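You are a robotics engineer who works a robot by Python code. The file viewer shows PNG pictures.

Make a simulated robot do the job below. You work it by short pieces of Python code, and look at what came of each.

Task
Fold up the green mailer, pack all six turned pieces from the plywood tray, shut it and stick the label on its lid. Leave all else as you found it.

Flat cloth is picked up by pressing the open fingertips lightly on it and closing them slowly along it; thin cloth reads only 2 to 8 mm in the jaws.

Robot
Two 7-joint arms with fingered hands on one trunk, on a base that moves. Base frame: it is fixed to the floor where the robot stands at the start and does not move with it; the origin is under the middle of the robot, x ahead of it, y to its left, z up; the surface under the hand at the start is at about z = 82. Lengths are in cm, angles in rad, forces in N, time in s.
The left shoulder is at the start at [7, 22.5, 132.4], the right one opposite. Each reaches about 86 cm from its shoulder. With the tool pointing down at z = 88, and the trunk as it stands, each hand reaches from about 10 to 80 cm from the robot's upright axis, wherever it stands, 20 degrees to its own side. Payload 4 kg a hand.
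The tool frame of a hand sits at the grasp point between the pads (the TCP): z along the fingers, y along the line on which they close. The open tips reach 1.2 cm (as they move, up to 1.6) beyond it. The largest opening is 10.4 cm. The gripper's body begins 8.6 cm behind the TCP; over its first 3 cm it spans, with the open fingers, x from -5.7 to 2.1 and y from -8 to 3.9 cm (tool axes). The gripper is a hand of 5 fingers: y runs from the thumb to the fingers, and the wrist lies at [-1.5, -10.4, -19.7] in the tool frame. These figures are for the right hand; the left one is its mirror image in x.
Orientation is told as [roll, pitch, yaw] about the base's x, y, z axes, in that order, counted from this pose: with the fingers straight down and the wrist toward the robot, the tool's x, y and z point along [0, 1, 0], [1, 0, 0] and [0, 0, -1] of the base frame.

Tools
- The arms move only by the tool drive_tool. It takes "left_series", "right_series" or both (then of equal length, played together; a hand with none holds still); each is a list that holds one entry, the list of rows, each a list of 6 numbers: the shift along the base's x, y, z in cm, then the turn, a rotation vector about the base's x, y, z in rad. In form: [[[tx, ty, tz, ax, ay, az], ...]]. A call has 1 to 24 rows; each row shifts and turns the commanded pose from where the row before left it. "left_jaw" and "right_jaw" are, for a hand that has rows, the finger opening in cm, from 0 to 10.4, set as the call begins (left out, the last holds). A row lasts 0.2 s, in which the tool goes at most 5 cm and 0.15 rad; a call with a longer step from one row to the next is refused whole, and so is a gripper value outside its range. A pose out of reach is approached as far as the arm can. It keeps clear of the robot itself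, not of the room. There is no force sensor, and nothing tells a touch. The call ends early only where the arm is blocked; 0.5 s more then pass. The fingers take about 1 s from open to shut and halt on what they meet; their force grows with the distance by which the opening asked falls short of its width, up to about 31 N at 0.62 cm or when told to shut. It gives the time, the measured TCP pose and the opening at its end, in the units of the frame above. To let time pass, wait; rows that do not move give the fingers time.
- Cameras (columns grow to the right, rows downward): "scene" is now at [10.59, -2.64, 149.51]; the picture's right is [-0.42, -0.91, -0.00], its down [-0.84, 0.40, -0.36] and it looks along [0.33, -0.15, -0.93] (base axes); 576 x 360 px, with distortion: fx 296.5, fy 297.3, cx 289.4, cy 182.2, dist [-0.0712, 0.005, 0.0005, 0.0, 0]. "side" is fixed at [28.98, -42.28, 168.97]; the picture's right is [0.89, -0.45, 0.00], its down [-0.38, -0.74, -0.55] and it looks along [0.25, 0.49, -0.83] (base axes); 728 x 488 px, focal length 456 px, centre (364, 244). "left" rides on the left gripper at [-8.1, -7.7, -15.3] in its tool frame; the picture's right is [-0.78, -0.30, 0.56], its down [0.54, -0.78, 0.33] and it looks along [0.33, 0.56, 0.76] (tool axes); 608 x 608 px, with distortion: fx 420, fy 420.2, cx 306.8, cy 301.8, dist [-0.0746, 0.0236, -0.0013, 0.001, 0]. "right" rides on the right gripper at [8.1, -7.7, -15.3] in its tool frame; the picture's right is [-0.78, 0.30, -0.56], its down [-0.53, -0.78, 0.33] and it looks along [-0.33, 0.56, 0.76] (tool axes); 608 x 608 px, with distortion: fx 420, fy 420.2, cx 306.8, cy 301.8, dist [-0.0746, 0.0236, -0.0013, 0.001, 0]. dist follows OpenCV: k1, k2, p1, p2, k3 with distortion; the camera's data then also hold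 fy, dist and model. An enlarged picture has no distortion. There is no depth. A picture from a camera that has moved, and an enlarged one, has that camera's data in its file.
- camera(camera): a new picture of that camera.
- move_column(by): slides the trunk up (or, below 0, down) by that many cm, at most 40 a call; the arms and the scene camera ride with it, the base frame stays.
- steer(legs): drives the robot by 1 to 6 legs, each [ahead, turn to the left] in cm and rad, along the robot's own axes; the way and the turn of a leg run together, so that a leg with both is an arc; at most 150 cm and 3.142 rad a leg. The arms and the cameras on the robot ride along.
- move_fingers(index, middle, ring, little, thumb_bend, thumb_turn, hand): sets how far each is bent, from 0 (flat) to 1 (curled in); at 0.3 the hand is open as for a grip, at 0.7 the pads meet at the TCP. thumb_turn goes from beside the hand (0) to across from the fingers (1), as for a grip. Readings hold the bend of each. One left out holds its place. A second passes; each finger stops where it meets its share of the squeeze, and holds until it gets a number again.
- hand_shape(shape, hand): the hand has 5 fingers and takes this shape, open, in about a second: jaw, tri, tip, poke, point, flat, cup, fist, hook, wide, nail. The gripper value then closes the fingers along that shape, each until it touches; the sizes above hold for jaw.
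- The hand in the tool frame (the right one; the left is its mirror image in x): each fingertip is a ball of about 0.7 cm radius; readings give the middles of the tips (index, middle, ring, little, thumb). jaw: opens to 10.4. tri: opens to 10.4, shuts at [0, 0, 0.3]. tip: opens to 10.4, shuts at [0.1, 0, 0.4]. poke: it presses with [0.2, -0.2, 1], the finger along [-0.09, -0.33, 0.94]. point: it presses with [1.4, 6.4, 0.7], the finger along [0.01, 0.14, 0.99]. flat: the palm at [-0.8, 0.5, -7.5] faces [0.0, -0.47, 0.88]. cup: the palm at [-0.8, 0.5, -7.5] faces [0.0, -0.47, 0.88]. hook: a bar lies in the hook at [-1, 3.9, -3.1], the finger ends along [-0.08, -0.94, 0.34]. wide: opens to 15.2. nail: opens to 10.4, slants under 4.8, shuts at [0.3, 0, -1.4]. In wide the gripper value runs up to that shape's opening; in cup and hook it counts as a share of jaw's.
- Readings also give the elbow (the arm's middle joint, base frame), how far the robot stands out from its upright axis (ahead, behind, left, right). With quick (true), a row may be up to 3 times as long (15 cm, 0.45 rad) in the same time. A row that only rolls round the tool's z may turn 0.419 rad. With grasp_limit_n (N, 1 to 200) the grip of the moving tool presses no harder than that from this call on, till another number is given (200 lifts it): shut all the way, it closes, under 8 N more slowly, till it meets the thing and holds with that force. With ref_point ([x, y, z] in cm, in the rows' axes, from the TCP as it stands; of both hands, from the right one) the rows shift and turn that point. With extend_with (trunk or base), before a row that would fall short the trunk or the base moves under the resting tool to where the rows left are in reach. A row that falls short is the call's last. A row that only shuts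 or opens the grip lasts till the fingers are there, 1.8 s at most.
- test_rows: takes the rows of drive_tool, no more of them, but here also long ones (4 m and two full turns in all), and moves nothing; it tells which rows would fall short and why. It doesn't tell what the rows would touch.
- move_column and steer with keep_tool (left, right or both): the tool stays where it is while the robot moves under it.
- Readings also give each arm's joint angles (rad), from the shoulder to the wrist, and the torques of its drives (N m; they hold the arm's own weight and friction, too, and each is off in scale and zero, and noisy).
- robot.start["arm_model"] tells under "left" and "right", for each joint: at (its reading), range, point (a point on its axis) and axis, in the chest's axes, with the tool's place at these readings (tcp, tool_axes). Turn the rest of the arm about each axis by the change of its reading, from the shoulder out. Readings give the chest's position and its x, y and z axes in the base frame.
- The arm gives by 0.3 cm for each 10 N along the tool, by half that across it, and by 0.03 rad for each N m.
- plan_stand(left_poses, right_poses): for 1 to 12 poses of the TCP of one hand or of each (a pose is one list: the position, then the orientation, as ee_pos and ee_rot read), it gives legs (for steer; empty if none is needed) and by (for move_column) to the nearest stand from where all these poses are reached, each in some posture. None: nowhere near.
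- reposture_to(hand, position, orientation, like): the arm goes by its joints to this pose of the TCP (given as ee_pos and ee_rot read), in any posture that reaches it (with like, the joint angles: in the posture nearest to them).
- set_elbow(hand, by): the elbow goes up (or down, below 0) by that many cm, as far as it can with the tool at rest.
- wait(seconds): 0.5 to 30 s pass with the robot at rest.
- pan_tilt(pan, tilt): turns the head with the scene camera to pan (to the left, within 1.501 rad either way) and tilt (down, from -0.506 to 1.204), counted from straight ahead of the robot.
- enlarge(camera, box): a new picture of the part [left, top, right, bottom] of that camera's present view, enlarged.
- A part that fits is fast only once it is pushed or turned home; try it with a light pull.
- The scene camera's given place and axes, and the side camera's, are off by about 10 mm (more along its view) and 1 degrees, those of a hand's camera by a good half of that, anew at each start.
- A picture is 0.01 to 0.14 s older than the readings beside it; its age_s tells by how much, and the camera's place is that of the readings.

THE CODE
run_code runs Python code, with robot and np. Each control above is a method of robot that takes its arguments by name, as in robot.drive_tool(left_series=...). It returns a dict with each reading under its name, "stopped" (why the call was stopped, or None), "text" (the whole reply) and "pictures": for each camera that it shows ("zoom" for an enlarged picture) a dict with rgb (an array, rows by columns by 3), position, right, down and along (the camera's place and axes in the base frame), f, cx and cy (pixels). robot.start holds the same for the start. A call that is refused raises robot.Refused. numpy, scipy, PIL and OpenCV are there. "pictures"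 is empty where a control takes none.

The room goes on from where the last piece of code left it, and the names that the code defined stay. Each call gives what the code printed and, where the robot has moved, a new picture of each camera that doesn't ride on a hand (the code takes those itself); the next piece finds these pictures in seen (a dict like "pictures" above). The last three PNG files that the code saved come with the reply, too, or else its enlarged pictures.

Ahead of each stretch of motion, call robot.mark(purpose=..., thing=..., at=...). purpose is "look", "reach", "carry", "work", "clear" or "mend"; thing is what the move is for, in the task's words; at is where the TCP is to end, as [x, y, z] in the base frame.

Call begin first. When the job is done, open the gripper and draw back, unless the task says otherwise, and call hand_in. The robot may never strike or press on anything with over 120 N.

Request:
begin()

```text
The code runs in /workdir/runs/start0.
clock: 0.0
left_ee_pos: [61.03, -0.3, 100.84]
left_ee_rot: [0.001, 0.0, 0.001]
left_width: 10.37
left_shape: jaw
left_bend: [0.3, 0.3, 0.3, 0.3, 0.3, 0.97]
left_fingertips: [[-0.59, 5.81, 0.29], [1.13, 5.89, 0.42], [2.81, 5.95, 0.02], [4.33, 5.68, -1.94], [0.01, -5.95, 0.22]]
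left_joint angles: [1.026, 0.218, -1.178, 1.48, 0.436, -1.445, 1.089]
left_joint torques: [16.4, -1.46, 5.58, 4.8, -1.07, 0.52, 0.01]
left_elbow: [35.31, 27.58, 116.37]
right_ee_pos: [49.36, -35.74, 99.16]
right_ee_rot: [0.0, 0.001, -0.002]
right_width: 10.35
right_shape: jaw
right_bend: [0.3, 0.3, 0.3, 0.3, 0.3, 0.97]
right_fingertips: [[0.68, 5.77, 0.3], [-1.14, 5.89, 0.36], [-2.78, 5.9, -0.05], [-4.28, 5.63, -1.89], [0.05, -5.86, 0.19]]
right_joint angles: [0.326, 1.232, -0.572, 2.014, -2.377, 0.998, -2.4]
right_joint torques: [9.05, 10.67, 6.33, 2.55, -0.5, -0.59, -0.08]
right_elbow: [12.51, -53.21, 121.37]
trunk travel left (down, up): [-81.9, 12.1]
robot x, y, heading: [-0.22, -0.04, 0.001]
stands out: [68.7, 27.0, 35.1, 61.0]
chest position: [-0.03, 0.02, 132.5]
chest axes: [[1.0, 0.0, -0.0002], [0.0, 1.0, 0.0002], [0.0002, -0.0002, 1.0]]
head pan, tilt: [-0.438, 1.199]
at 0 s; pictures: scene, side
```

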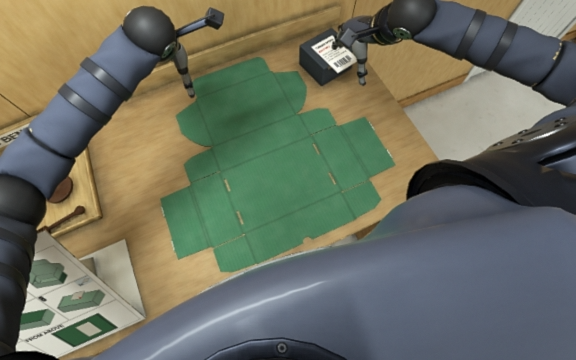

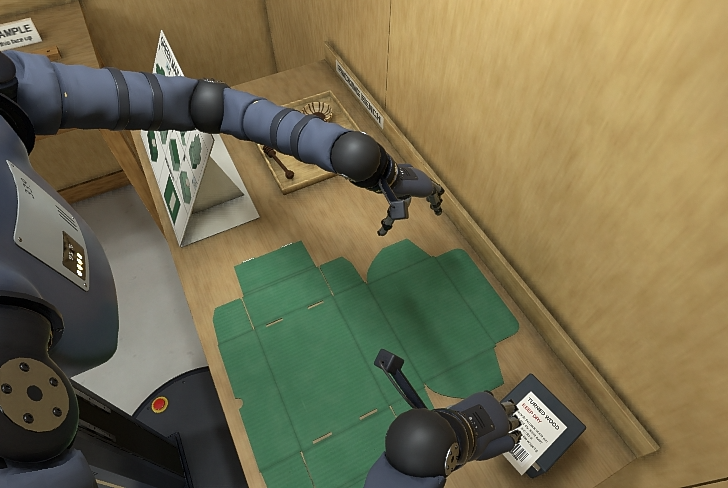

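```python
from PIL import Image
import cv2, os
print(robot.start.keys())
print(robot.start['pictures']['scene'].keys())
for k,v in robot.start['pictures'].items():
    print(k,{a:b for a,b in v.items() if a!='rgb'})
print(robot.start['arm_model'])
r=robot.enlarge(camera='scene',box=[0,220,170,360])
Image.fromarray(r['pictures']['zoom']['rgb']).save('a.png')
r=robot.enlarge(camera='side',box=[120,20,280,260])
Image.fromarray(r['pictures']['zoom']['rgb']).save('b.png')
r=robot.enlarge(camera='side',box=[190,200,560,488])
Image.fromarray(r['pictures']['zoom']['rgb']).save('c.png')
print({a:b for a,b in r['pictures']['zoom'].items() if a!='rgb'}, r['pictures']['zoom']['rgb'].shape)
```

```text
dict_keys(['stopped', 'text', 'clock', 'left_ee_pos', 'left_ee_rot', 'left_width', 'left_shape', 'left_bend', 'left_fingertips', 'left_joint angles', 'left_joint torques', 'left_elbow', 'right_ee_pos', 'right_ee_rot', 'right_width', 'right_shape', 'right_bend', 'right_fingertips', 'right_joint angles', 'right_joint torques', 'right_elbow', 'trunk travel left (down, up)', 'robot x, y, heading', 'stands out', 'chest position', 'chest axes', 'head pan, tilt', 'pictures', 'arm_model'])
dict_keys(['position', 'right', 'down', 'along', 'f', 'cx', 'cy', 'fy', 'dist', 'model', 'age_s', 'rgb'])
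scene {'position': array([ 10.59,  -2.64, 149.51]), 'right': array([-4.250e-01, -9.052e-01, -1.000e-04]), 'down': array([-0.8436,  0.3961, -0.3627]), 'along': array([ 0.3283, -0.1541, -0.9319]), 'f': 296.5, 'cx': 289.4, 'cy': 182.2, 'fy': 297.3, 'dist': array([-0.0712,  0.005 ,  0.0005,  0.    ,  0.    ]), 'model': 'radial', 'age_s': 0.026}
right {'position': array([ 41.76, -27.66, 114.42]), 'right': array([ 0.2962, -0.7754,  0.5578]), 'down': array([-0.7772, -0.535 , -0.3312]), 'along': array([ 0.5552, -0.3354, -0.7611]), 'f': 420.0, 'cx': 306.8, 'cy': 301.8, 'fy': 420.2, 'dist': array([-0.0746,  0.0236, -0.0013,  0.001 ,  0.    ]), 'model': 'radial', 'age_s': 0.031}
left {'position': array([ 53.47,  -8.5 , 116.27]), 'right': array([-0.2963, -0.7772, -0.5552]), 'down': array([-0.7775,  0.5339, -0.3323]), 'along': array([ 0.5546,  0.3332, -0.7625]), 'f': 420.0, 'cx': 306.8, 'cy': 301.8, 'fy': 420.2, 'dist': array([-0.0746,  0.0236, -0.0013,  0.001 ,  0.    ]), 'model': 'radial', 'age_s': 0.03}
side {'position': array([ 28.98, -42.28, 168.97]), 'right': array([ 0.8927, -0.4507,  0.    ]), 'down': array([-0.3751, -0.7429, -0.5544]), 'along': array([ 0.2499,  0.4949, -0.8322]), 'f': 455.9, 'cx': 364.0, 'cy': 244.0, 'age_s': 0.04}
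{'left': {'at': [1.02608, 0.21764, -1.17862, 1.48004, 0.43668, -1.44601, 1.08909], 'range': [[-1.15192, 2.96706], [-0.40143, 2.56563], [-2.56563, 2.56563], [0.03491, 2.51327], [-2.86234, 2.86234], [-2.00713, 2.00713], [-3.00197, 3.00197]], 'point': [[6.98, 15.52, 0.01], [6.98, 22.52, 0.0], [15.24, 24.66, -5.0], [35.27, 27.84, -16.24], [41.26, 19.71, -15.54], [50.6, 1.18, -11.81], [53.91, 1.19, -16.2]], 'axis': [[0.0, -1.0, 0.0002], [0.5181, 0.0001, 0.8553], [-0.8352, -0.2158, 0.5059], [-0.4082, -0.3733, -0.8331], [-0.4429, 0.879, -0.1769], [-0.7075, -0.4638, -0.5333], [-0.6016, -0.0007, 0.7988]], 'slides': [False, False, False, False, False, False, False], 'tcp': [61.04, -0.3, -31.54], 'tool_axes': [[-0.0009, 1.0, 0.0002], [1.0, 0.0009, -0.0002], [-0.0002, 0.0002, -1.0]]}, 'right': {'at': [0.3255, 1.23168, -0.57229, 2.01481, -2.37731, 0.99903, -2.40053], 'range': [[-1.15192, 2.96706], [-0.40143, 2.56563], [-2.56563, 2.56563], [0.03491, 2.51327], [-2.86234, 2.86234], [-2.00713, 2.00713], [-3.00197, 3.00197]], 'point': [[6.98, -15.48, 0.01], [6.98, -22.48, 0.01], [8.03, -31.82, -3.11], [12.41, -53.24, -10.81], [21.57, -49.16, -12.15], [38.88, -37.19, -13.39], [42.19, -37.19, -17.78]], 'axis': [[0.0, -1.0, 0.0002], [-0.9474, -0.0001, -0.32], [0.1065, -0.9431, -0.315], [0.2593, -0.2795, 0.9244], [0.8211, 0.5678, -0.0587], [-0.5391, 0.7376, -0.4066], [0.602, -0.0001, -0.7985]], 'slides': [False, False, False, False, False, False, False], 'tcp': [49.33, -35.69, -33.11], 'tool_axes': [[-0.0001, 1.0, -0.0002], [1.0, 0.0001, 0.0003], [0.0003, -0.0002, -1.0]]}}
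{'position': array([ 28.98, -42.28, 168.97]), 'right': array([ 0.8927, -0.4507,  0.    ]), 'down': array([-0.3751, -0.7429, -0.5544]), 'along': array([ 0.2499,  0.4949, -0.8322]), 'f': 772.5, 'cx': 345.4, 'cy': 74.6, 'age_s': 0.04} (488, 728, 3)
at 0 s; pictures: a.png, b.png, c.png
```

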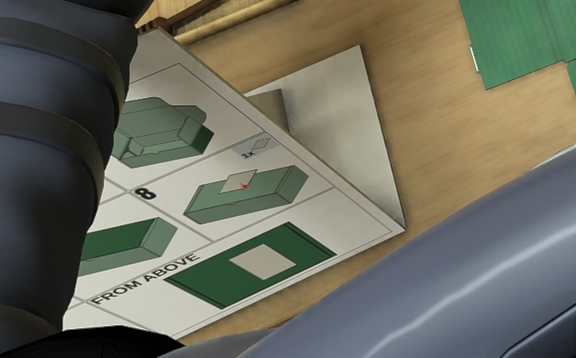

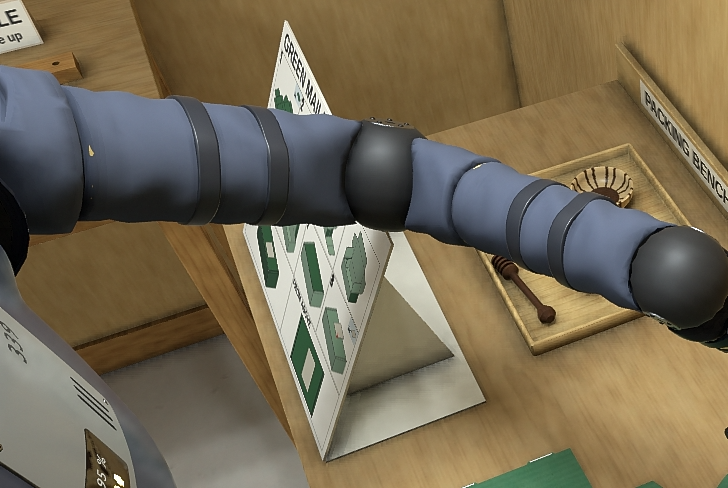

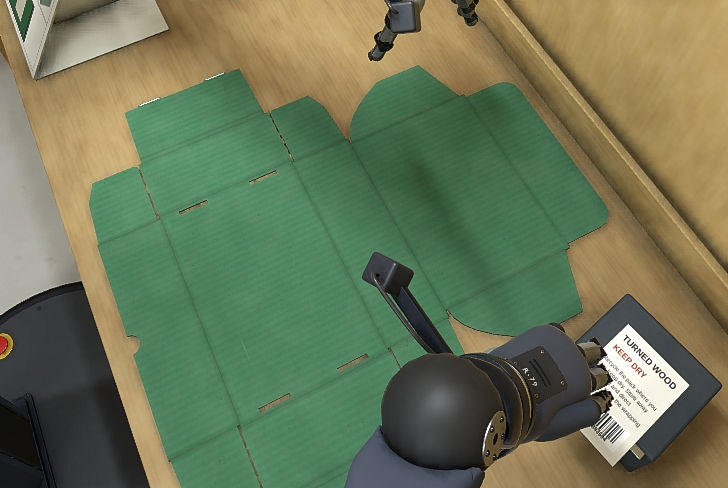

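```python
for c in ['left','right']:
    r=robot.camera(camera=c)
    Image.fromarray(r['pictures'][c]['rgb']).save(c+'.png')
r=robot.enlarge(camera='scene',box=[140,40,420,290])
Image.fromarray(r['pictures']['zoom']['rgb']).save('a.png')
```

```text
at 0 s; pictures: left.png, right.png, a.png
```

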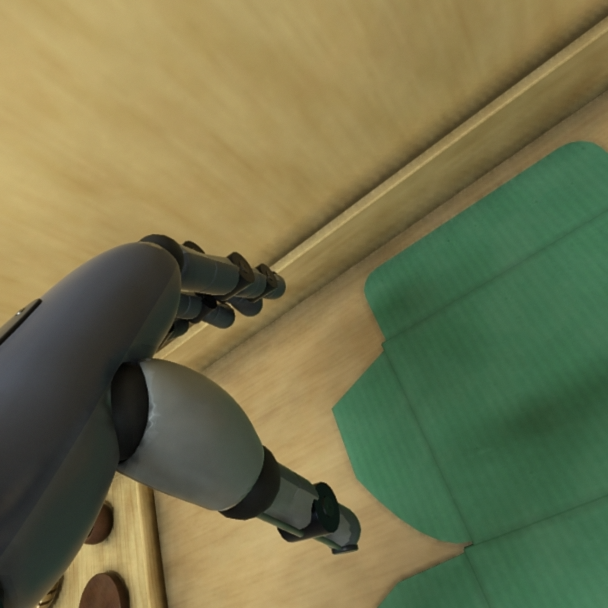

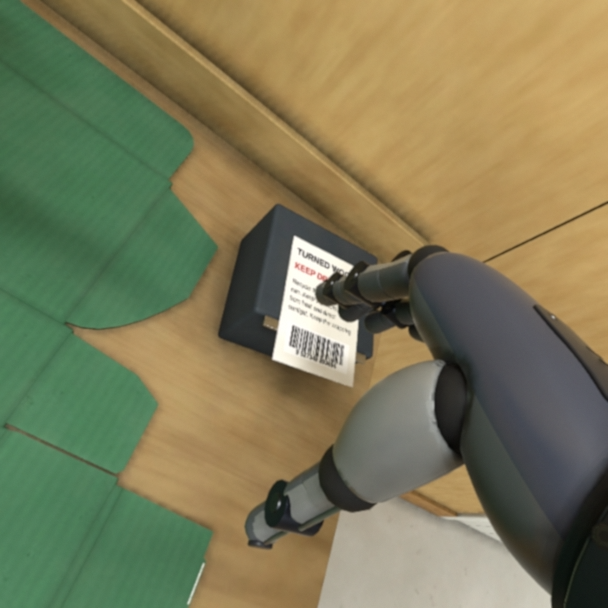

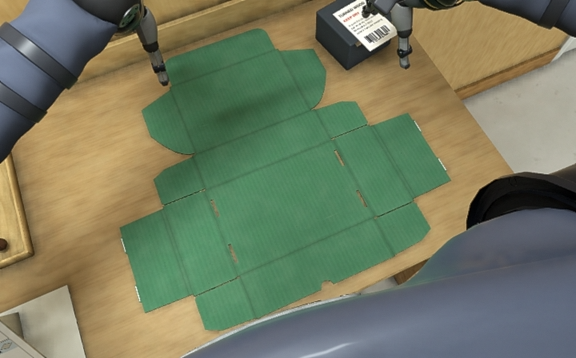

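```python
from scipy.spatial.transform import Rotation as Rot
def proj(cam,P):
    P=np.asarray(P,float); d=P-cam['position']
    z=d@cam['along']; x=d@cam['right']/z; y=d@cam['down']/z
    if 'dist' in cam and cam['dist'] is not None:
        k1,k2,p1,p2,k3=cam['dist']; r2=x*x+y*y
        r2c=np.minimum(r2,2.5)
        f=1+k1*r2c+k2*r2c**2+k3*r2c**3
        x,y=x*f+2*p1*x*y+p2*(r2+2*x*x), y*f+p1*(r2+2*y*y)+2*p2*x*y
    u=cam['cx']+cam['f']*x; v=cam['cy']+cam.get('fy',cam['f'])*y
    u=np.where(z>0,u,-1e4)
    return np.stack([u,v],-1)
def ray(cam,uv):
    x=(uv[0]-cam['cx'])/cam['f']; y=(uv[1]-cam['cy'])/cam.get('fy',cam['f'])
    if 'dist' in cam and cam['dist'] is not None:
        p=cv2.undistortPointsIter(np.array([[[x,y]]],float),np.eye(3),np.array(cam['dist'],float),None,None,(3,50,1e-9))[0,0]; x,y=p
    d=cam['along']+x*cam['right']+y*cam['down']
    return d/np.linalg.norm(d)
def onz(cam,uv,z):
    d=ray(cam,uv); return cam['position']+d*(z-cam['position'][2])/d[2]
def tri(obs):
    A=np.zeros((3,3));b=np.zeros(3)
    for cam,uv in obs:
        d=ray(cam,uv); M=np.eye(3)-np.outer(d,d); A+=M;b+=M@cam['position']
    P=np.linalg.solve(A,b)
    return P,[np.linalg.norm(np.cross(P-c['position'],ray(c,u))) for c,u in obs]
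def top(cam,z,x0,x1,y0,y1,s=12,grid=5):
    # image: up=+x, left=+y
    H=int((x1-x0)*s);W=int((y1-y0)*s)
    X=x1-(np.arange(H)+.5)/s;Y=y1-(np.arange(W)+.5)/s
    XX,YY=np.meshgrid(X,Y,indexing='ij')
    uv=proj(cam,np.stack([XX,YY,np.full_like(XX,z)],-1)).astype(np.float32)
    im=cv2.remap(cam['rgb'],uv[...,0],uv[...,1],cv2.INTER_CUBIC)
    if grid:
        o=im.copy()
        for x in range(int(np.ceil(x0/grid))*grid,int(x1)+1,grid):
            r=int((x1-x)*s); cv2.line(o,(0,r),(W,r),(255,255,255),1); cv2.putText(im,str(x),(2,r-2),0,.4,(255,0,0),1);cv2.putText(o,str(x),(2,r-2),0,.4,(255,0,0),1)
        for y in range(int(np.ceil(y0/grid))*grid,int(y1)+1,grid):
            c=int((y1-y)*s); cv2.line(o,(c,0),(c,H),(255,255,255),1); cv2.putText(im,str(y),(c+2,12),0,.4,(255,0,0),1);cv2.putText(o,str(y),(c+2,12),0,.4,(255,0,0),1)
        im=cv2.addWeighted(im,.75,o,.25,0)
    return im
def save(im,n): Image.fromarray(im).save(n)
def zoom(c,box): return robot.enlarge(camera=c,box=[int(b) for b in box])['pictures']['zoom']
def cam(c): return robot.camera(camera=c)['pictures'][c]
sc0=zoom('scene',[140,40,420,290]); sd0=zoom('side',[190,200,600,488])
save(top(sc0,82,10,80,-48,28),'a.png'); save(top(sd0,82,10,80,-48,28),'b.png')
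```

```text
at 0 s; pictures: a.png, b.png
```

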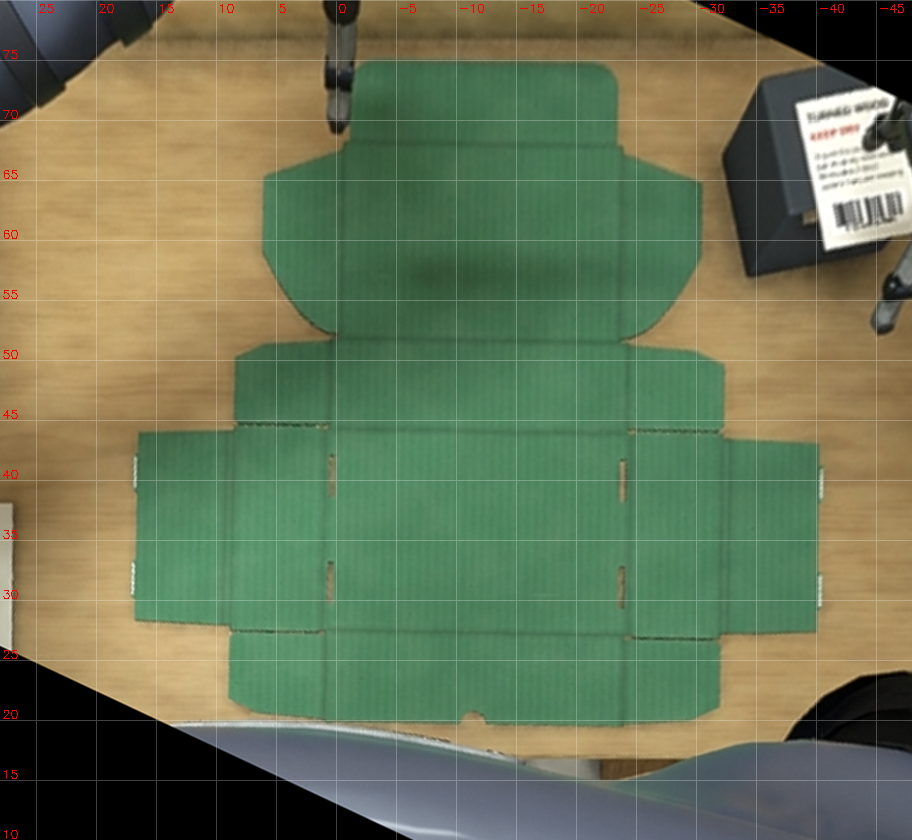

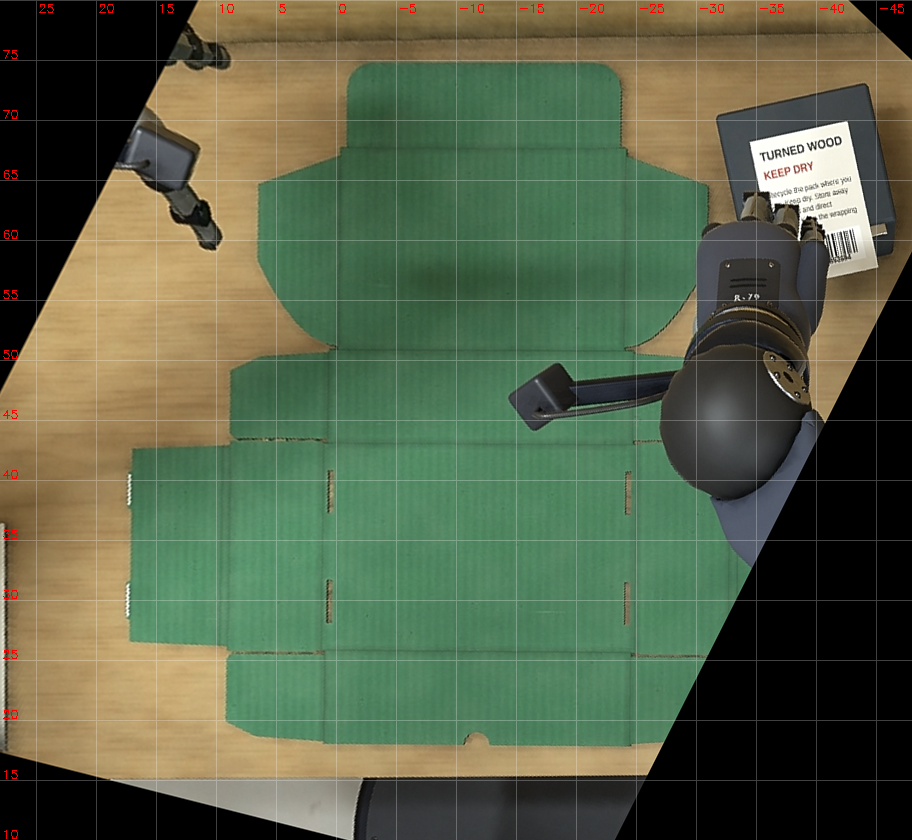

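```python
robot.mark(purpose="look",thing="guide card for the green mailer and the plywood tray",at=[61.0,-0.3,100.8])
r=robot.pan_tilt(pan=1.05,tilt=0.95)
print(r['text'])
```

```text
clock: 2.0
left_ee_pos: [61.02, -0.3, 100.84]
left_ee_rot: [0.001, 0.0, 0.001]
left_width: 10.37
left_shape: jaw
left_bend: [0.3, 0.3, 0.3, 0.3, 0.3, 0.97]
left_fingertips: [[-0.59, 5.81, 0.29], [1.13, 5.89, 0.42], [2.81, 5.95, 0.02], [4.33, 5.68, -1.94], [0.01, -5.95, 0.22]]
left_joint angles: [1.026, 0.218, -1.178, 1.48, 0.436, -1.445, 1.089]
left_joint torques: [16.64, -1.6, 5.48, 5.04, -1.06, 0.53, -0.01]
left_elbow: [35.31, 27.58, 116.37]
right_ee_pos: [49.35, -35.74, 99.16]
right_ee_rot: [0.0, 0.001, -0.002]
right_width: 10.35
right_shape: jaw
right_bend: [0.3, 0.3, 0.3, 0.3, 0.3, 0.97]
right_fingertips: [[0.68, 5.77, 0.3], [-1.14, 5.89, 0.36], [-2.78, 5.9, -0.05], [-4.28, 5.63, -1.89], [0.05, -5.86, 0.19]]
right_joint angles: [0.326, 1.232, -0.572, 2.014, -2.377, 0.998, -2.4]
right_joint torques: [8.93, 10.49, 6.75, 2.43, -0.52, -0.61, -0.07]
right_elbow: [12.51, -53.21, 121.37]
trunk travel left (down, up): [-81.9, 12.1]
robot x, y, heading: [-0.22, -0.04, 0.001]
stands out: [68.7, 27.0, 35.1, 61.0]
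chest position: [-0.03, 0.02, 132.5]
chest axes: [[1.0, 0.0, -0.0002], [0.0, 1.0, 0.0002], [0.0002, -0.0002, 1.0]]
head pan, tilt: [1.049, 0.951]
at 2 s; pictures: scene, side
```

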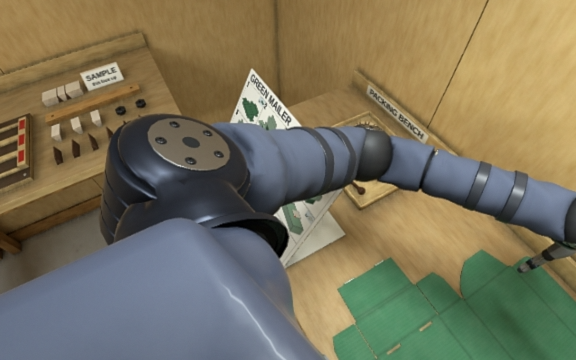

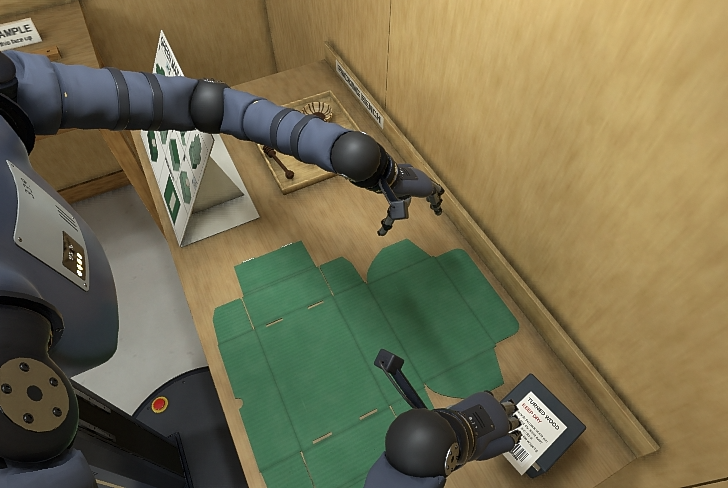

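```python
z1=zoom('side',[125,120,235,250]); z2=zoom('side',[130,20,230,110]); z3=zoom('scene',[225,60,321,135])
save(z1['rgb'],'a.png');save(z2['rgb'],'b.png');save(z3['rgb'],'c.png')
```

```text
at 2 s; pictures: a.png, b.png, c.png
```

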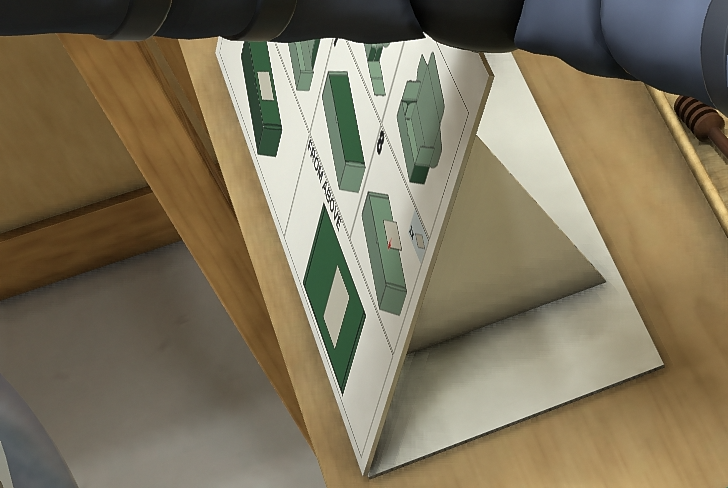

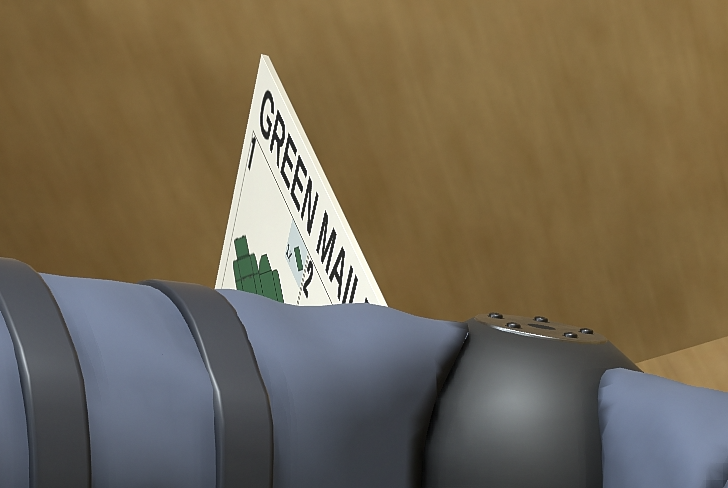

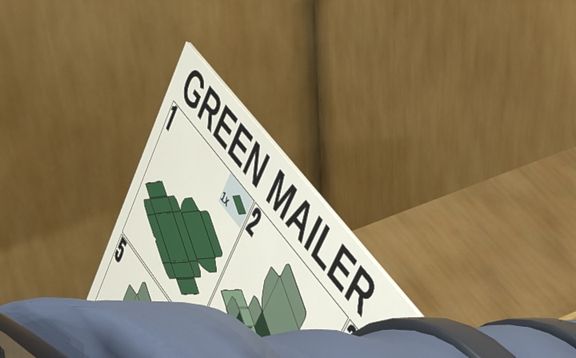

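```python
z1=zoom('side',[205,230,335,330]); z2=zoom('side',[205,330,335,430]); z3=zoom('side',[330,225,460,315])
save(z1['rgb'],'a.png');save(z2['rgb'],'b.png');save(z3['rgb'],'c.png')
```

```text
at 2 s; pictures: a.png, b.png, c.png
```

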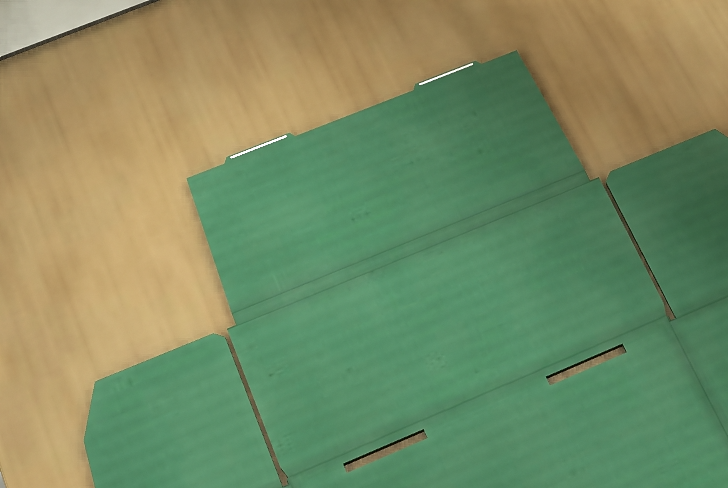

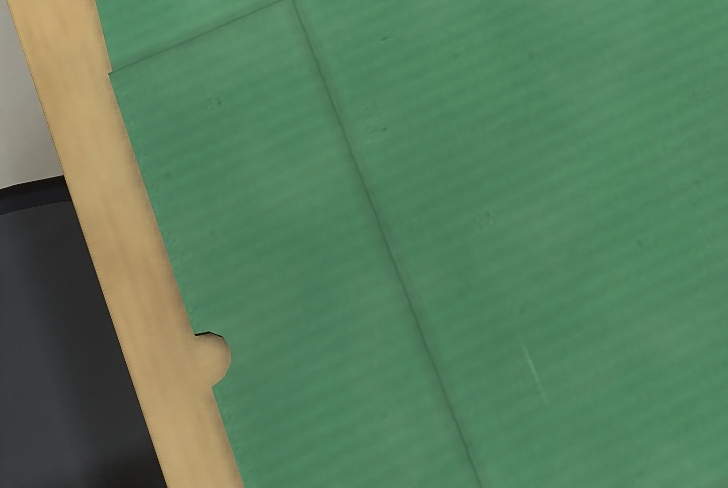

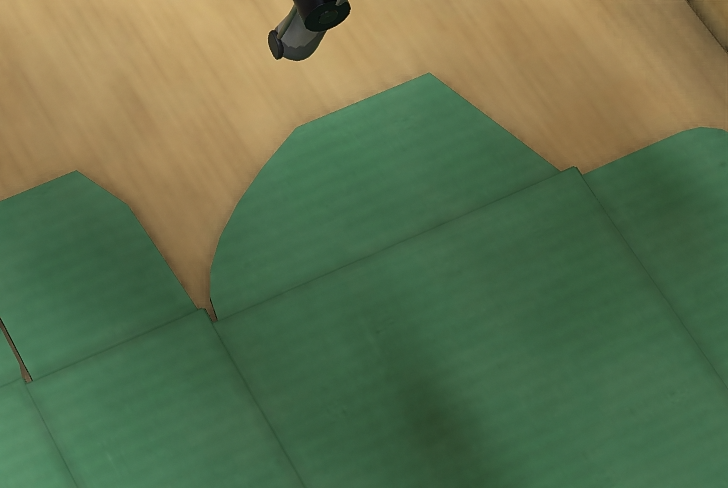

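```python
z1=zoom('right',[0,380,300,608]); z2=zoom('right',[200,190,420,410]); z3=zoom('left',[260,380,490,608])
save(z1['rgb'],'a.png');save(z2['rgb'],'b.png');save(z3['rgb'],'c.png')
```

```text
at 2 s; pictures: a.png, b.png, c.png
```

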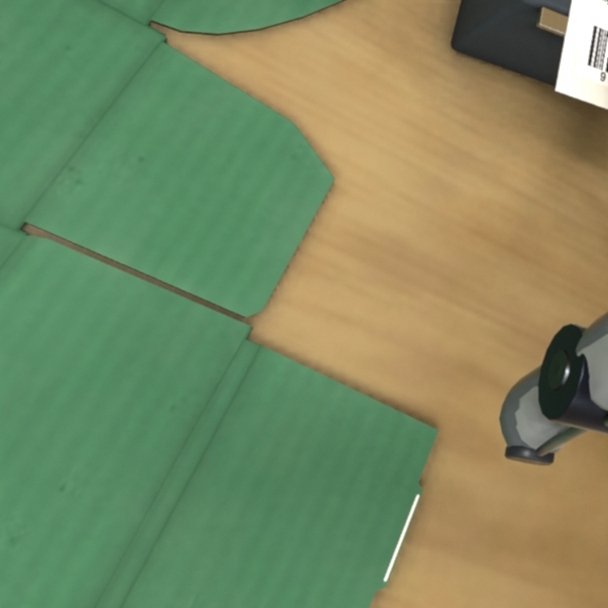

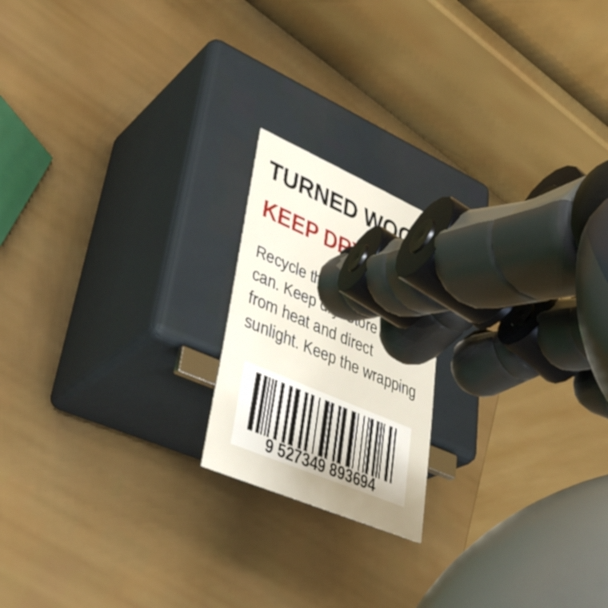

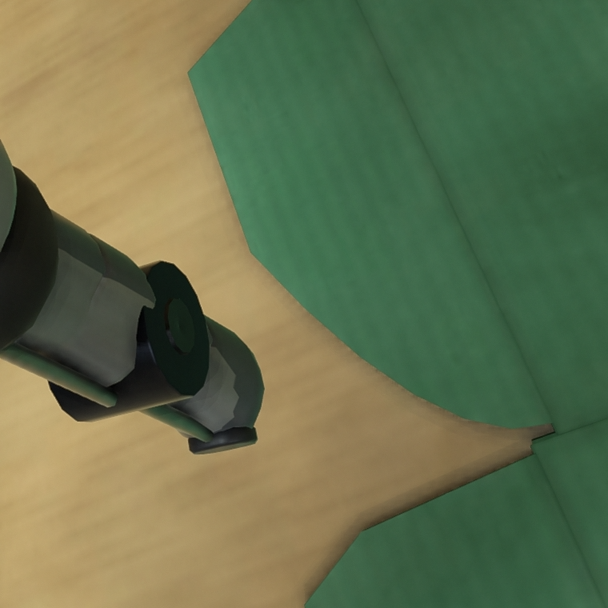

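```python
def tiles(c,box,nx,ny):
    l,t,r_,b=box; out=[]
    for i in range(nx):
        for j in range(ny):
            out.append(zoom(c,[l+(r_-l)*i/nx,t+(b-t)*j/ny,l+(r_-l)*(i+1)/nx,t+(b-t)*(j+1)/ny]))
    return out
def mosaic(cams,z,x0,x1,y0,y1,s=12):
    H=int((x1-x0)*s);W=int((y1-y0)*s)
    X=x1-(np.arange(H)+.5)/s;Y=y1-(np.arange(W)+.5)/s
    XX,YY=np.meshgrid(X,Y,indexing='ij'); P=np.stack([XX,YY,np.full_like(XX,z)],-1)
    out=np.zeros((H,W,3),np.uint8); best=np.full((H,W),-1e9)
    for c in cams:
        uv=proj(c,P).astype(np.float32); h,w=c['rgb'].shape[:2]
        m=np.minimum(np.minimum(uv[...,0],w-1-uv[...,0]),np.minimum(uv[...,1],h-1-uv[...,1]))
        im=cv2.remap(c['rgb'],uv[...,0],uv[...,1],cv2.INTER_CUBIC)
        k=(m>best)&(m>=0); out[k]=im[k]; best[k]=m[k]
    return out
T={}
T['side']=tiles('side',[200,220,600,488],3,3)
T['right']=tiles('right',[0,0,608,608],2,2)
T['left']=tiles('left',[0,0,608,608],2,2)
T['scene']=[sc0]
T['scene2']=tiles('scene',[320,230,576,360],2,2)
M={k:mosaic(v,82.2,10,80,-48,28,s=20) for k,v in T.items()}
save(M['side'],'a.png')
save(np.hstack([cv2.resize(M[k],None,fx=.45,fy=.45,interpolation=cv2.INTER_AREA) for k in ['left','right']]),'b.png')
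save(cv2.resize(M['scene2'],None,fx=.5,fy=.5,interpolation=cv2.INTER_AREA),'c.png')
```

```text
at 2 s; pictures: a.png, b.png, c.png
```

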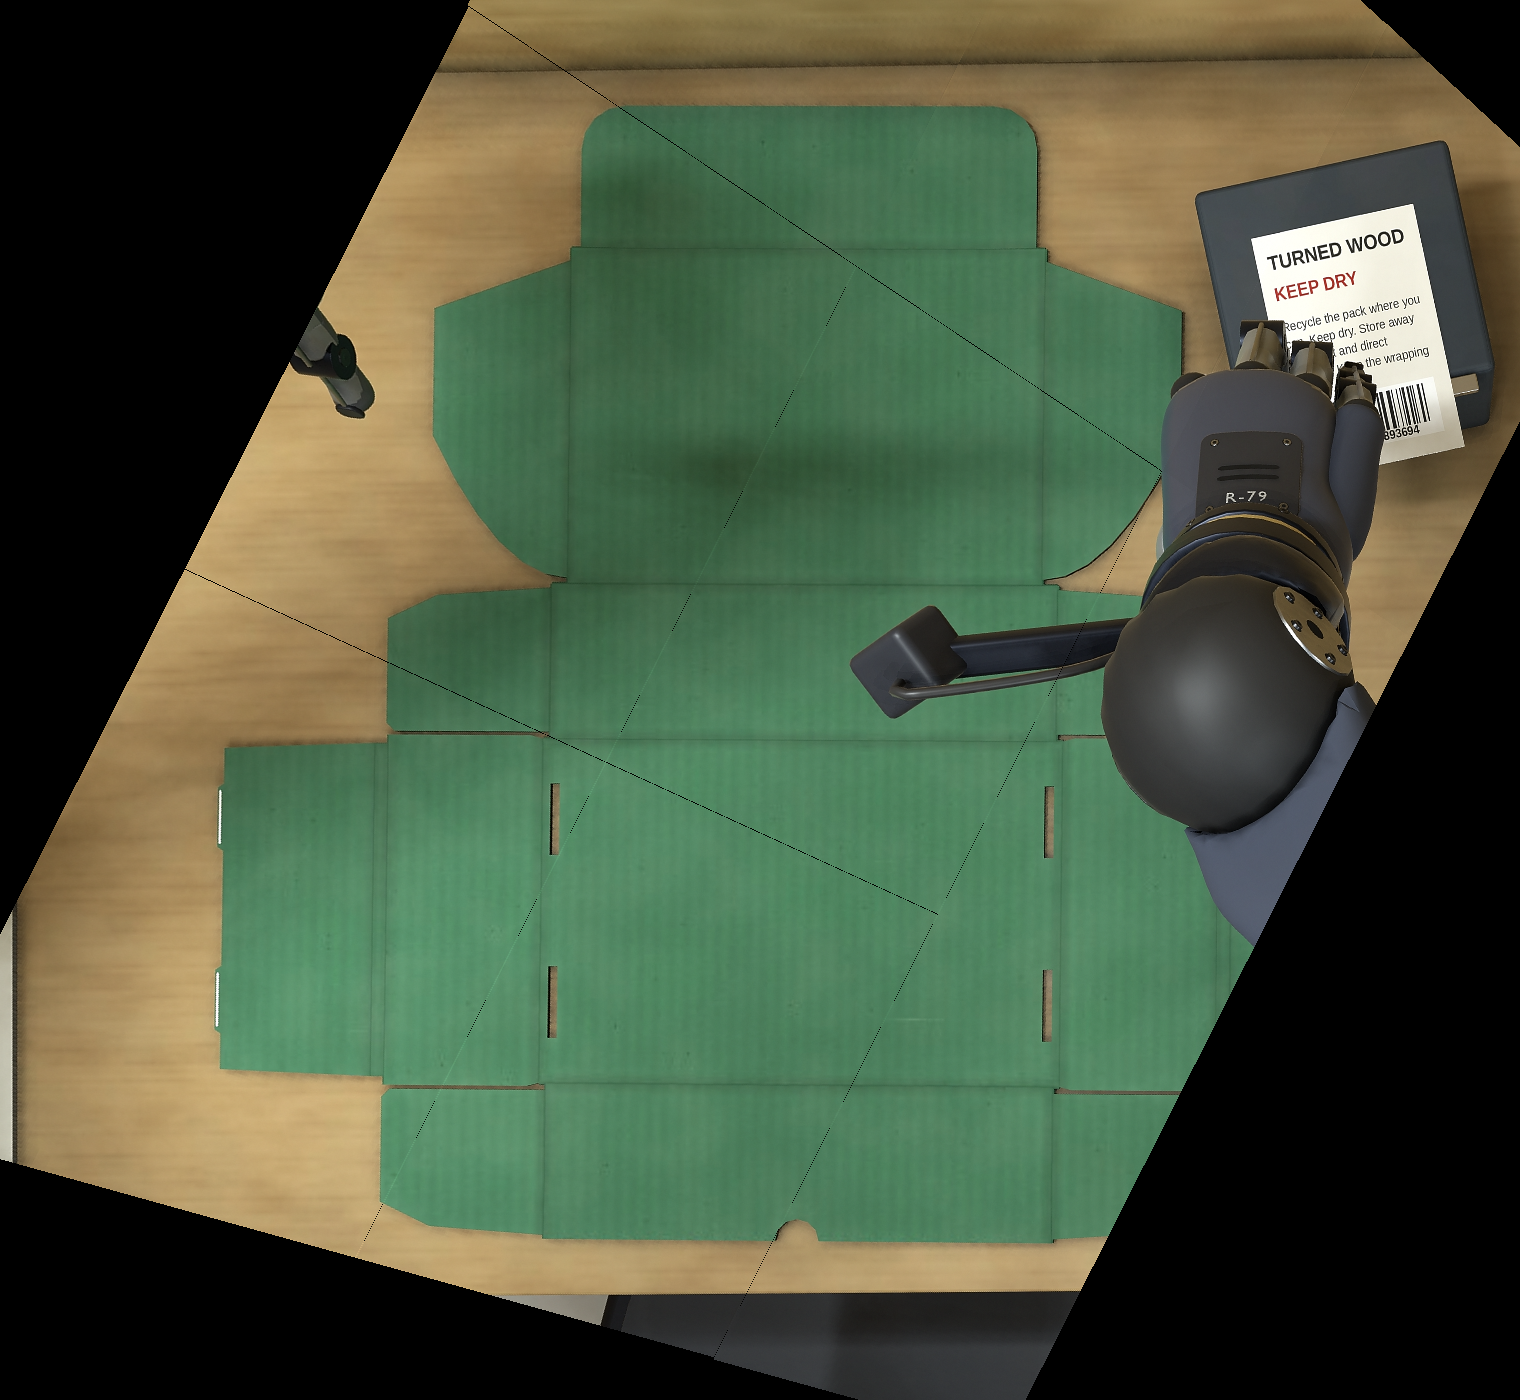

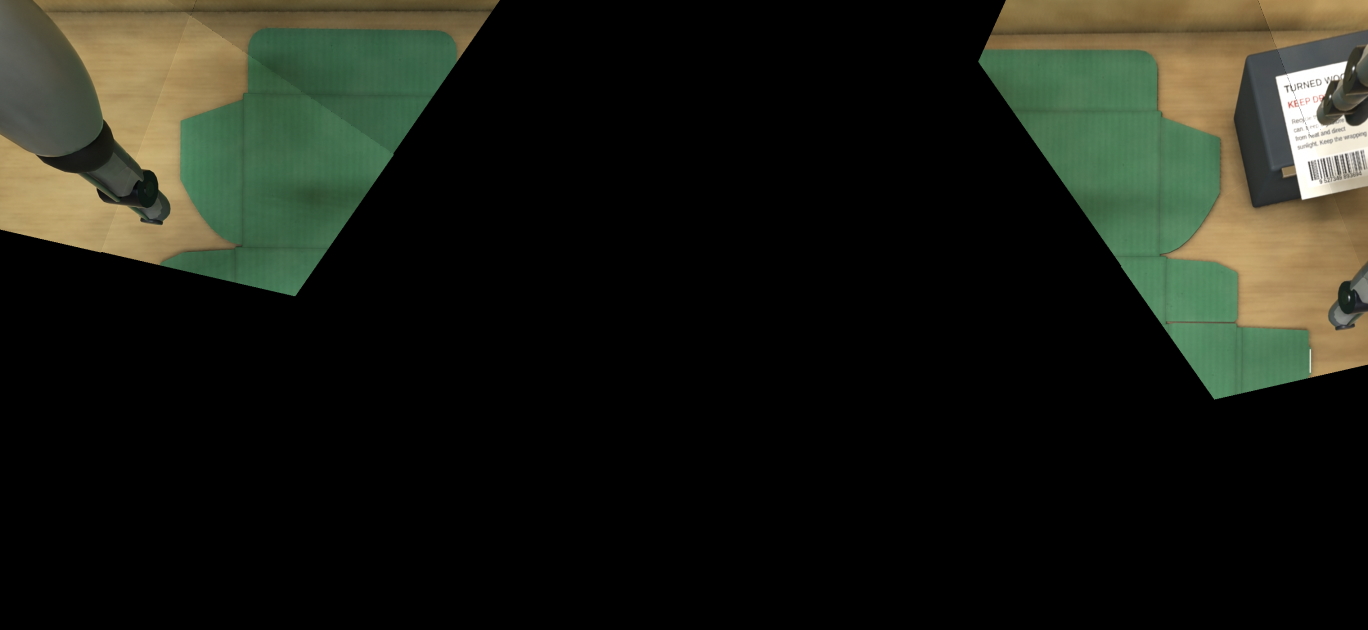

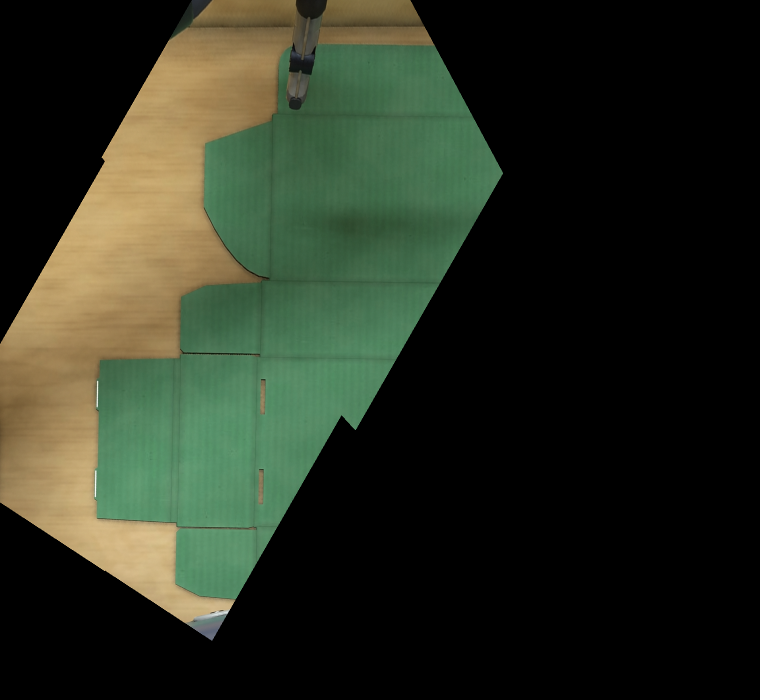

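```python
feat={'tuckL':(571,252),'tuckR':(1047,255),'dL1':(435,309),'dL2':(433,435),'dR1':(1183,312),'hL':(556,581),'hR':(1050,582),
'eBL':(388,619),'eBL2':(439,595),'swBL':(388,738),'inBL':(225,748),'inFL':(220,1069),'swFL':(383,1084),
's1':(555,820),'s2':(553,1002),'s3':(1049,822),'s4':(1047,1005),'eFL':(381,1201),'notch':(797,1228),'tL':(595,120),'tR':(1025,120)}
def gre(im):
    f=im.astype(np.float32); g=(f[...,1]-f[...,0])/(f[...,1]+f[...,0]+10)
    return cv2.GaussianBlur(np.clip(g,-.08,.2),(0,0),1.5)
G={k:gre(v) for k,v in M.items()}
def match(Ga,Gb,Mb,p,w=26,srch=50):
    c,r=p; t=Ga[r-w:r+w+1,c-w:c+w+1]
    r0=max(r-w-srch,0);c0=max(c-w-srch,0)
    S=Gb[r0:r+w+srch+1,c0:c+w+srch+1]
    res=cv2.matchTemplate(S,t,cv2.TM_SQDIFF)
    i,j=np.unravel_index(res.argmin(),res.shape)
    sc=cv2.matchTemplate(S,t,cv2.TM_CCOEFF_NORMED)[i,j]
    rr,cc=r0+i+w,c0+j+w
    if (Mb[rr-w:rr+w+1,cc-w:cc+w+1].sum(-1)==0).mean()>.05: return None
    return (cc,rr),sc
px2w=lambda p:np.array([80-(p[1]+.5)/20,28-(p[0]+.5)/20,82.2])
OBS=[]
for n,p in feat.items():
    w=45 if n[0]=='s' and n[1].isdigit() else 26
    OBS.append((n,'side',px2w(p)))
    s=n+' '+str(px2w(p)[:2].round(2))
    for k in ['left','right','scene','scene2']:
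        m=match(G['side'],G[k],M[k],p,w)
        if m and m[1]>.9:
            OBS.append((n,k,px2w(m[0]))); s+=f' {k}:{(px2w(m[0])-px2w(p))[:2].round(2)} {m[1]:.2f}'
    print(s)
for n,p in {'eBR':(1238*1/0.45-1520,272/0.45),'swBR':(1238/0.45-1520,324/0.45),'inBR':(1308/0.45-1520,330/0.45),'dR2':(1220/0.45-1520,193/0.45)}.items():
    p=(int(p[0]),int(p[1])); m=match(G['right'],G['scene'],M['scene'],p); print(n,px2w(p),px2w(m[0]),m[1])
    OBS+= [(n,'right',px2w(p)),(n,'scene',px2w(m[0]))]
```

```text
tuckL [67.38 -0.57] left:[2.  1.5] 1.00 scene:[ 0.35 -0.15] 0.98 scene2:[0.95 1.3 ] 1.00
tuckR [ 67.22 -24.38] right:[ 0.1 -0.7] 1.00 scene:[0.05 0.55] 0.98
dL1 [64.53  6.23] left:[2.   1.65] 1.00 scene:[ 0.5 -0.3] 0.99 scene2:[1.05 1.2 ] 1.00
dL2 [58.22  6.32] left:[1.8 1.6] 1.00 scene:[ 0.75 -0.25] 0.99 scene2:[1.05 1.25] 1.00
dR1 [ 64.38 -31.17] right:[ 0.2  -0.45] 1.00 scene:[0.1 0.7] 0.98
hL [50.92  0.18] left:[1.7 1.5] 1.00 scene:[ 0.85 -0.05] 0.96 scene2:[1.1 1.4] 0.99
hR [ 50.88 -24.52] right:[ 0.75 -0.7 ] 1.00 scene:[0.55 0.6 ] 0.96
eBL [49.02  8.57] scene:[ 0.95 -0.3 ] 0.99 scene2:[1.2 1.3] 1.00
eBL2 [50.22  6.02] left:[1.7 1.6] 1.00 scene:[ 0.9 -0.2] 0.99 scene2:[1.2 1.3] 1.00
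swBL [43.08  8.57] scene:[ 1.15 -0.2 ] 0.97 scene2:[1.3  1.35] 0.99
inBL [42.58 16.73] scene:[ 1.2 -0.4] 0.99 scene2:[1.4  1.25] 1.00
inFL [26.52 16.98] scene:[ 1.75 -0.3 ] 0.99 scene2:[1.6 1.3] 1.00
swFL [25.78  8.82] scene:[ 1.65 -0.1 ] 0.97 scene2:[1.55 1.45] 0.99
s1 [38.98  0.23] scene:[1.2  0.05] 0.94 scene2:[1.25 1.5 ] 0.99
s2 [29.88  0.32] scene:[1.4 0.1] 0.94 scene2:[1.4  1.55] 0.99
s3 [ 38.88 -24.48] scene:[0.9 0.6] 0.94
s4 [ 29.72 -24.38] scene:[1.25 0.65] 0.94
eFL [19.92  8.93] scene:[ 1.85 -0.1 ] 0.99 scene2:[1.65 1.45] 1.00
notch [ 18.58 -11.88] scene:[1.7  0.45] 0.99
tL [73.97 -1.77] left:[2.2 1.5] 1.00 scene:[ 0.15 -0.05] 0.93 scene2:[ 1.1  -1.85] 0.90
tR [ 73.97 -23.28] left:[1.95 1.1 ] 1.00 right:[-0.25 -0.75] 1.00 scene:[-0.1   0.45] 0.98
eBR [ 49.775 -33.575  82.2  ] [ 49.525 -32.325  82.2  ] 0.98550445
swBR [ 43.975 -33.575  82.2  ] [ 43.625 -32.275  82.2  ] 0.9731288
inBR [ 43.325 -41.325  82.2  ] [ 42.975 -40.075  82.2  ] 0.98623437
dR2 [ 58.575 -31.575  82.2  ] [ 58.525 -30.425  82.2  ] 0.9897531
at 2 s; pictures: none, as the robot has not moved
```

```python
R0=np.array([[0,1,0],[1,0,0],[0,0,-1.]]).T
def Rtool(rpy): return Rot.from_euler('xyz',rpy).as_matrix()@R0
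def rpy_of(R): return Rot.from_matrix(R@R0.T).as_euler('xyz')
def tips(r,h):
    return np.array(r[h+'_ee_pos'])+np.array(r[h+'_fingertips'])@Rtool(r[h+'_ee_rot']).T
st=robot.start
tl,tr=tips(st,'left'),tips(st,'right')
def circ(c,P,rad=.7,col=(255,0,0)):
    im=c['rgb'].copy()
    for p in np.atleast_2d(P):
        u=proj(c,p); d=(p-c['position'])@c['along']
        cv2.circle(im,(int(round(u[0]*16)),int(round(u[1]*16))),int(16*rad*c['f']/d),col,1,cv2.LINE_AA,4)
    return im
def around(cn,P,half):
    c=cam(cn); u=proj(c,P); h,w=c['rgb'].shape[:2]; hw=half*w/h
    l=np.clip(u[0]-hw,0,w-2*hw); t=np.clip(u[1]-half,0,h-2*half)
    return zoom(cn,[l,t,l+2*hw,t+2*half])
Z={'side':around('side',(tl[4]+tl[0])/2,36),'scene2':around('scene',tl[4],30),'left':around('left',tl[4],60),'right':around('right',tr[4],60)}
for k,c in Z.items(): print(k,proj(c,tl[4] if k!='right' else tr[4]))
print(proj(sc0,tl[4]),proj(sc0,tr[4]))
save(circ(Z['side'],tl),'a.png')
save(np.vstack([circ(Z['scene2'],tl),circ(sc0,np.vstack([tl,tr]))]),'b.png')
save(np.hstack([circ(Z['left'],tl),circ(Z['right'],tr)]),'c.png')
```

```text
side [175.56478928 313.69116188]
scene2 [283.25520425 176.61285876]
left [303.21017755 301.38720457]
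right [311.54772777 300.87889477]
[156.98554311  74.53579648] [406.11165949  57.22391947]
at 2 s; pictures: a.png, b.png, c.png
```

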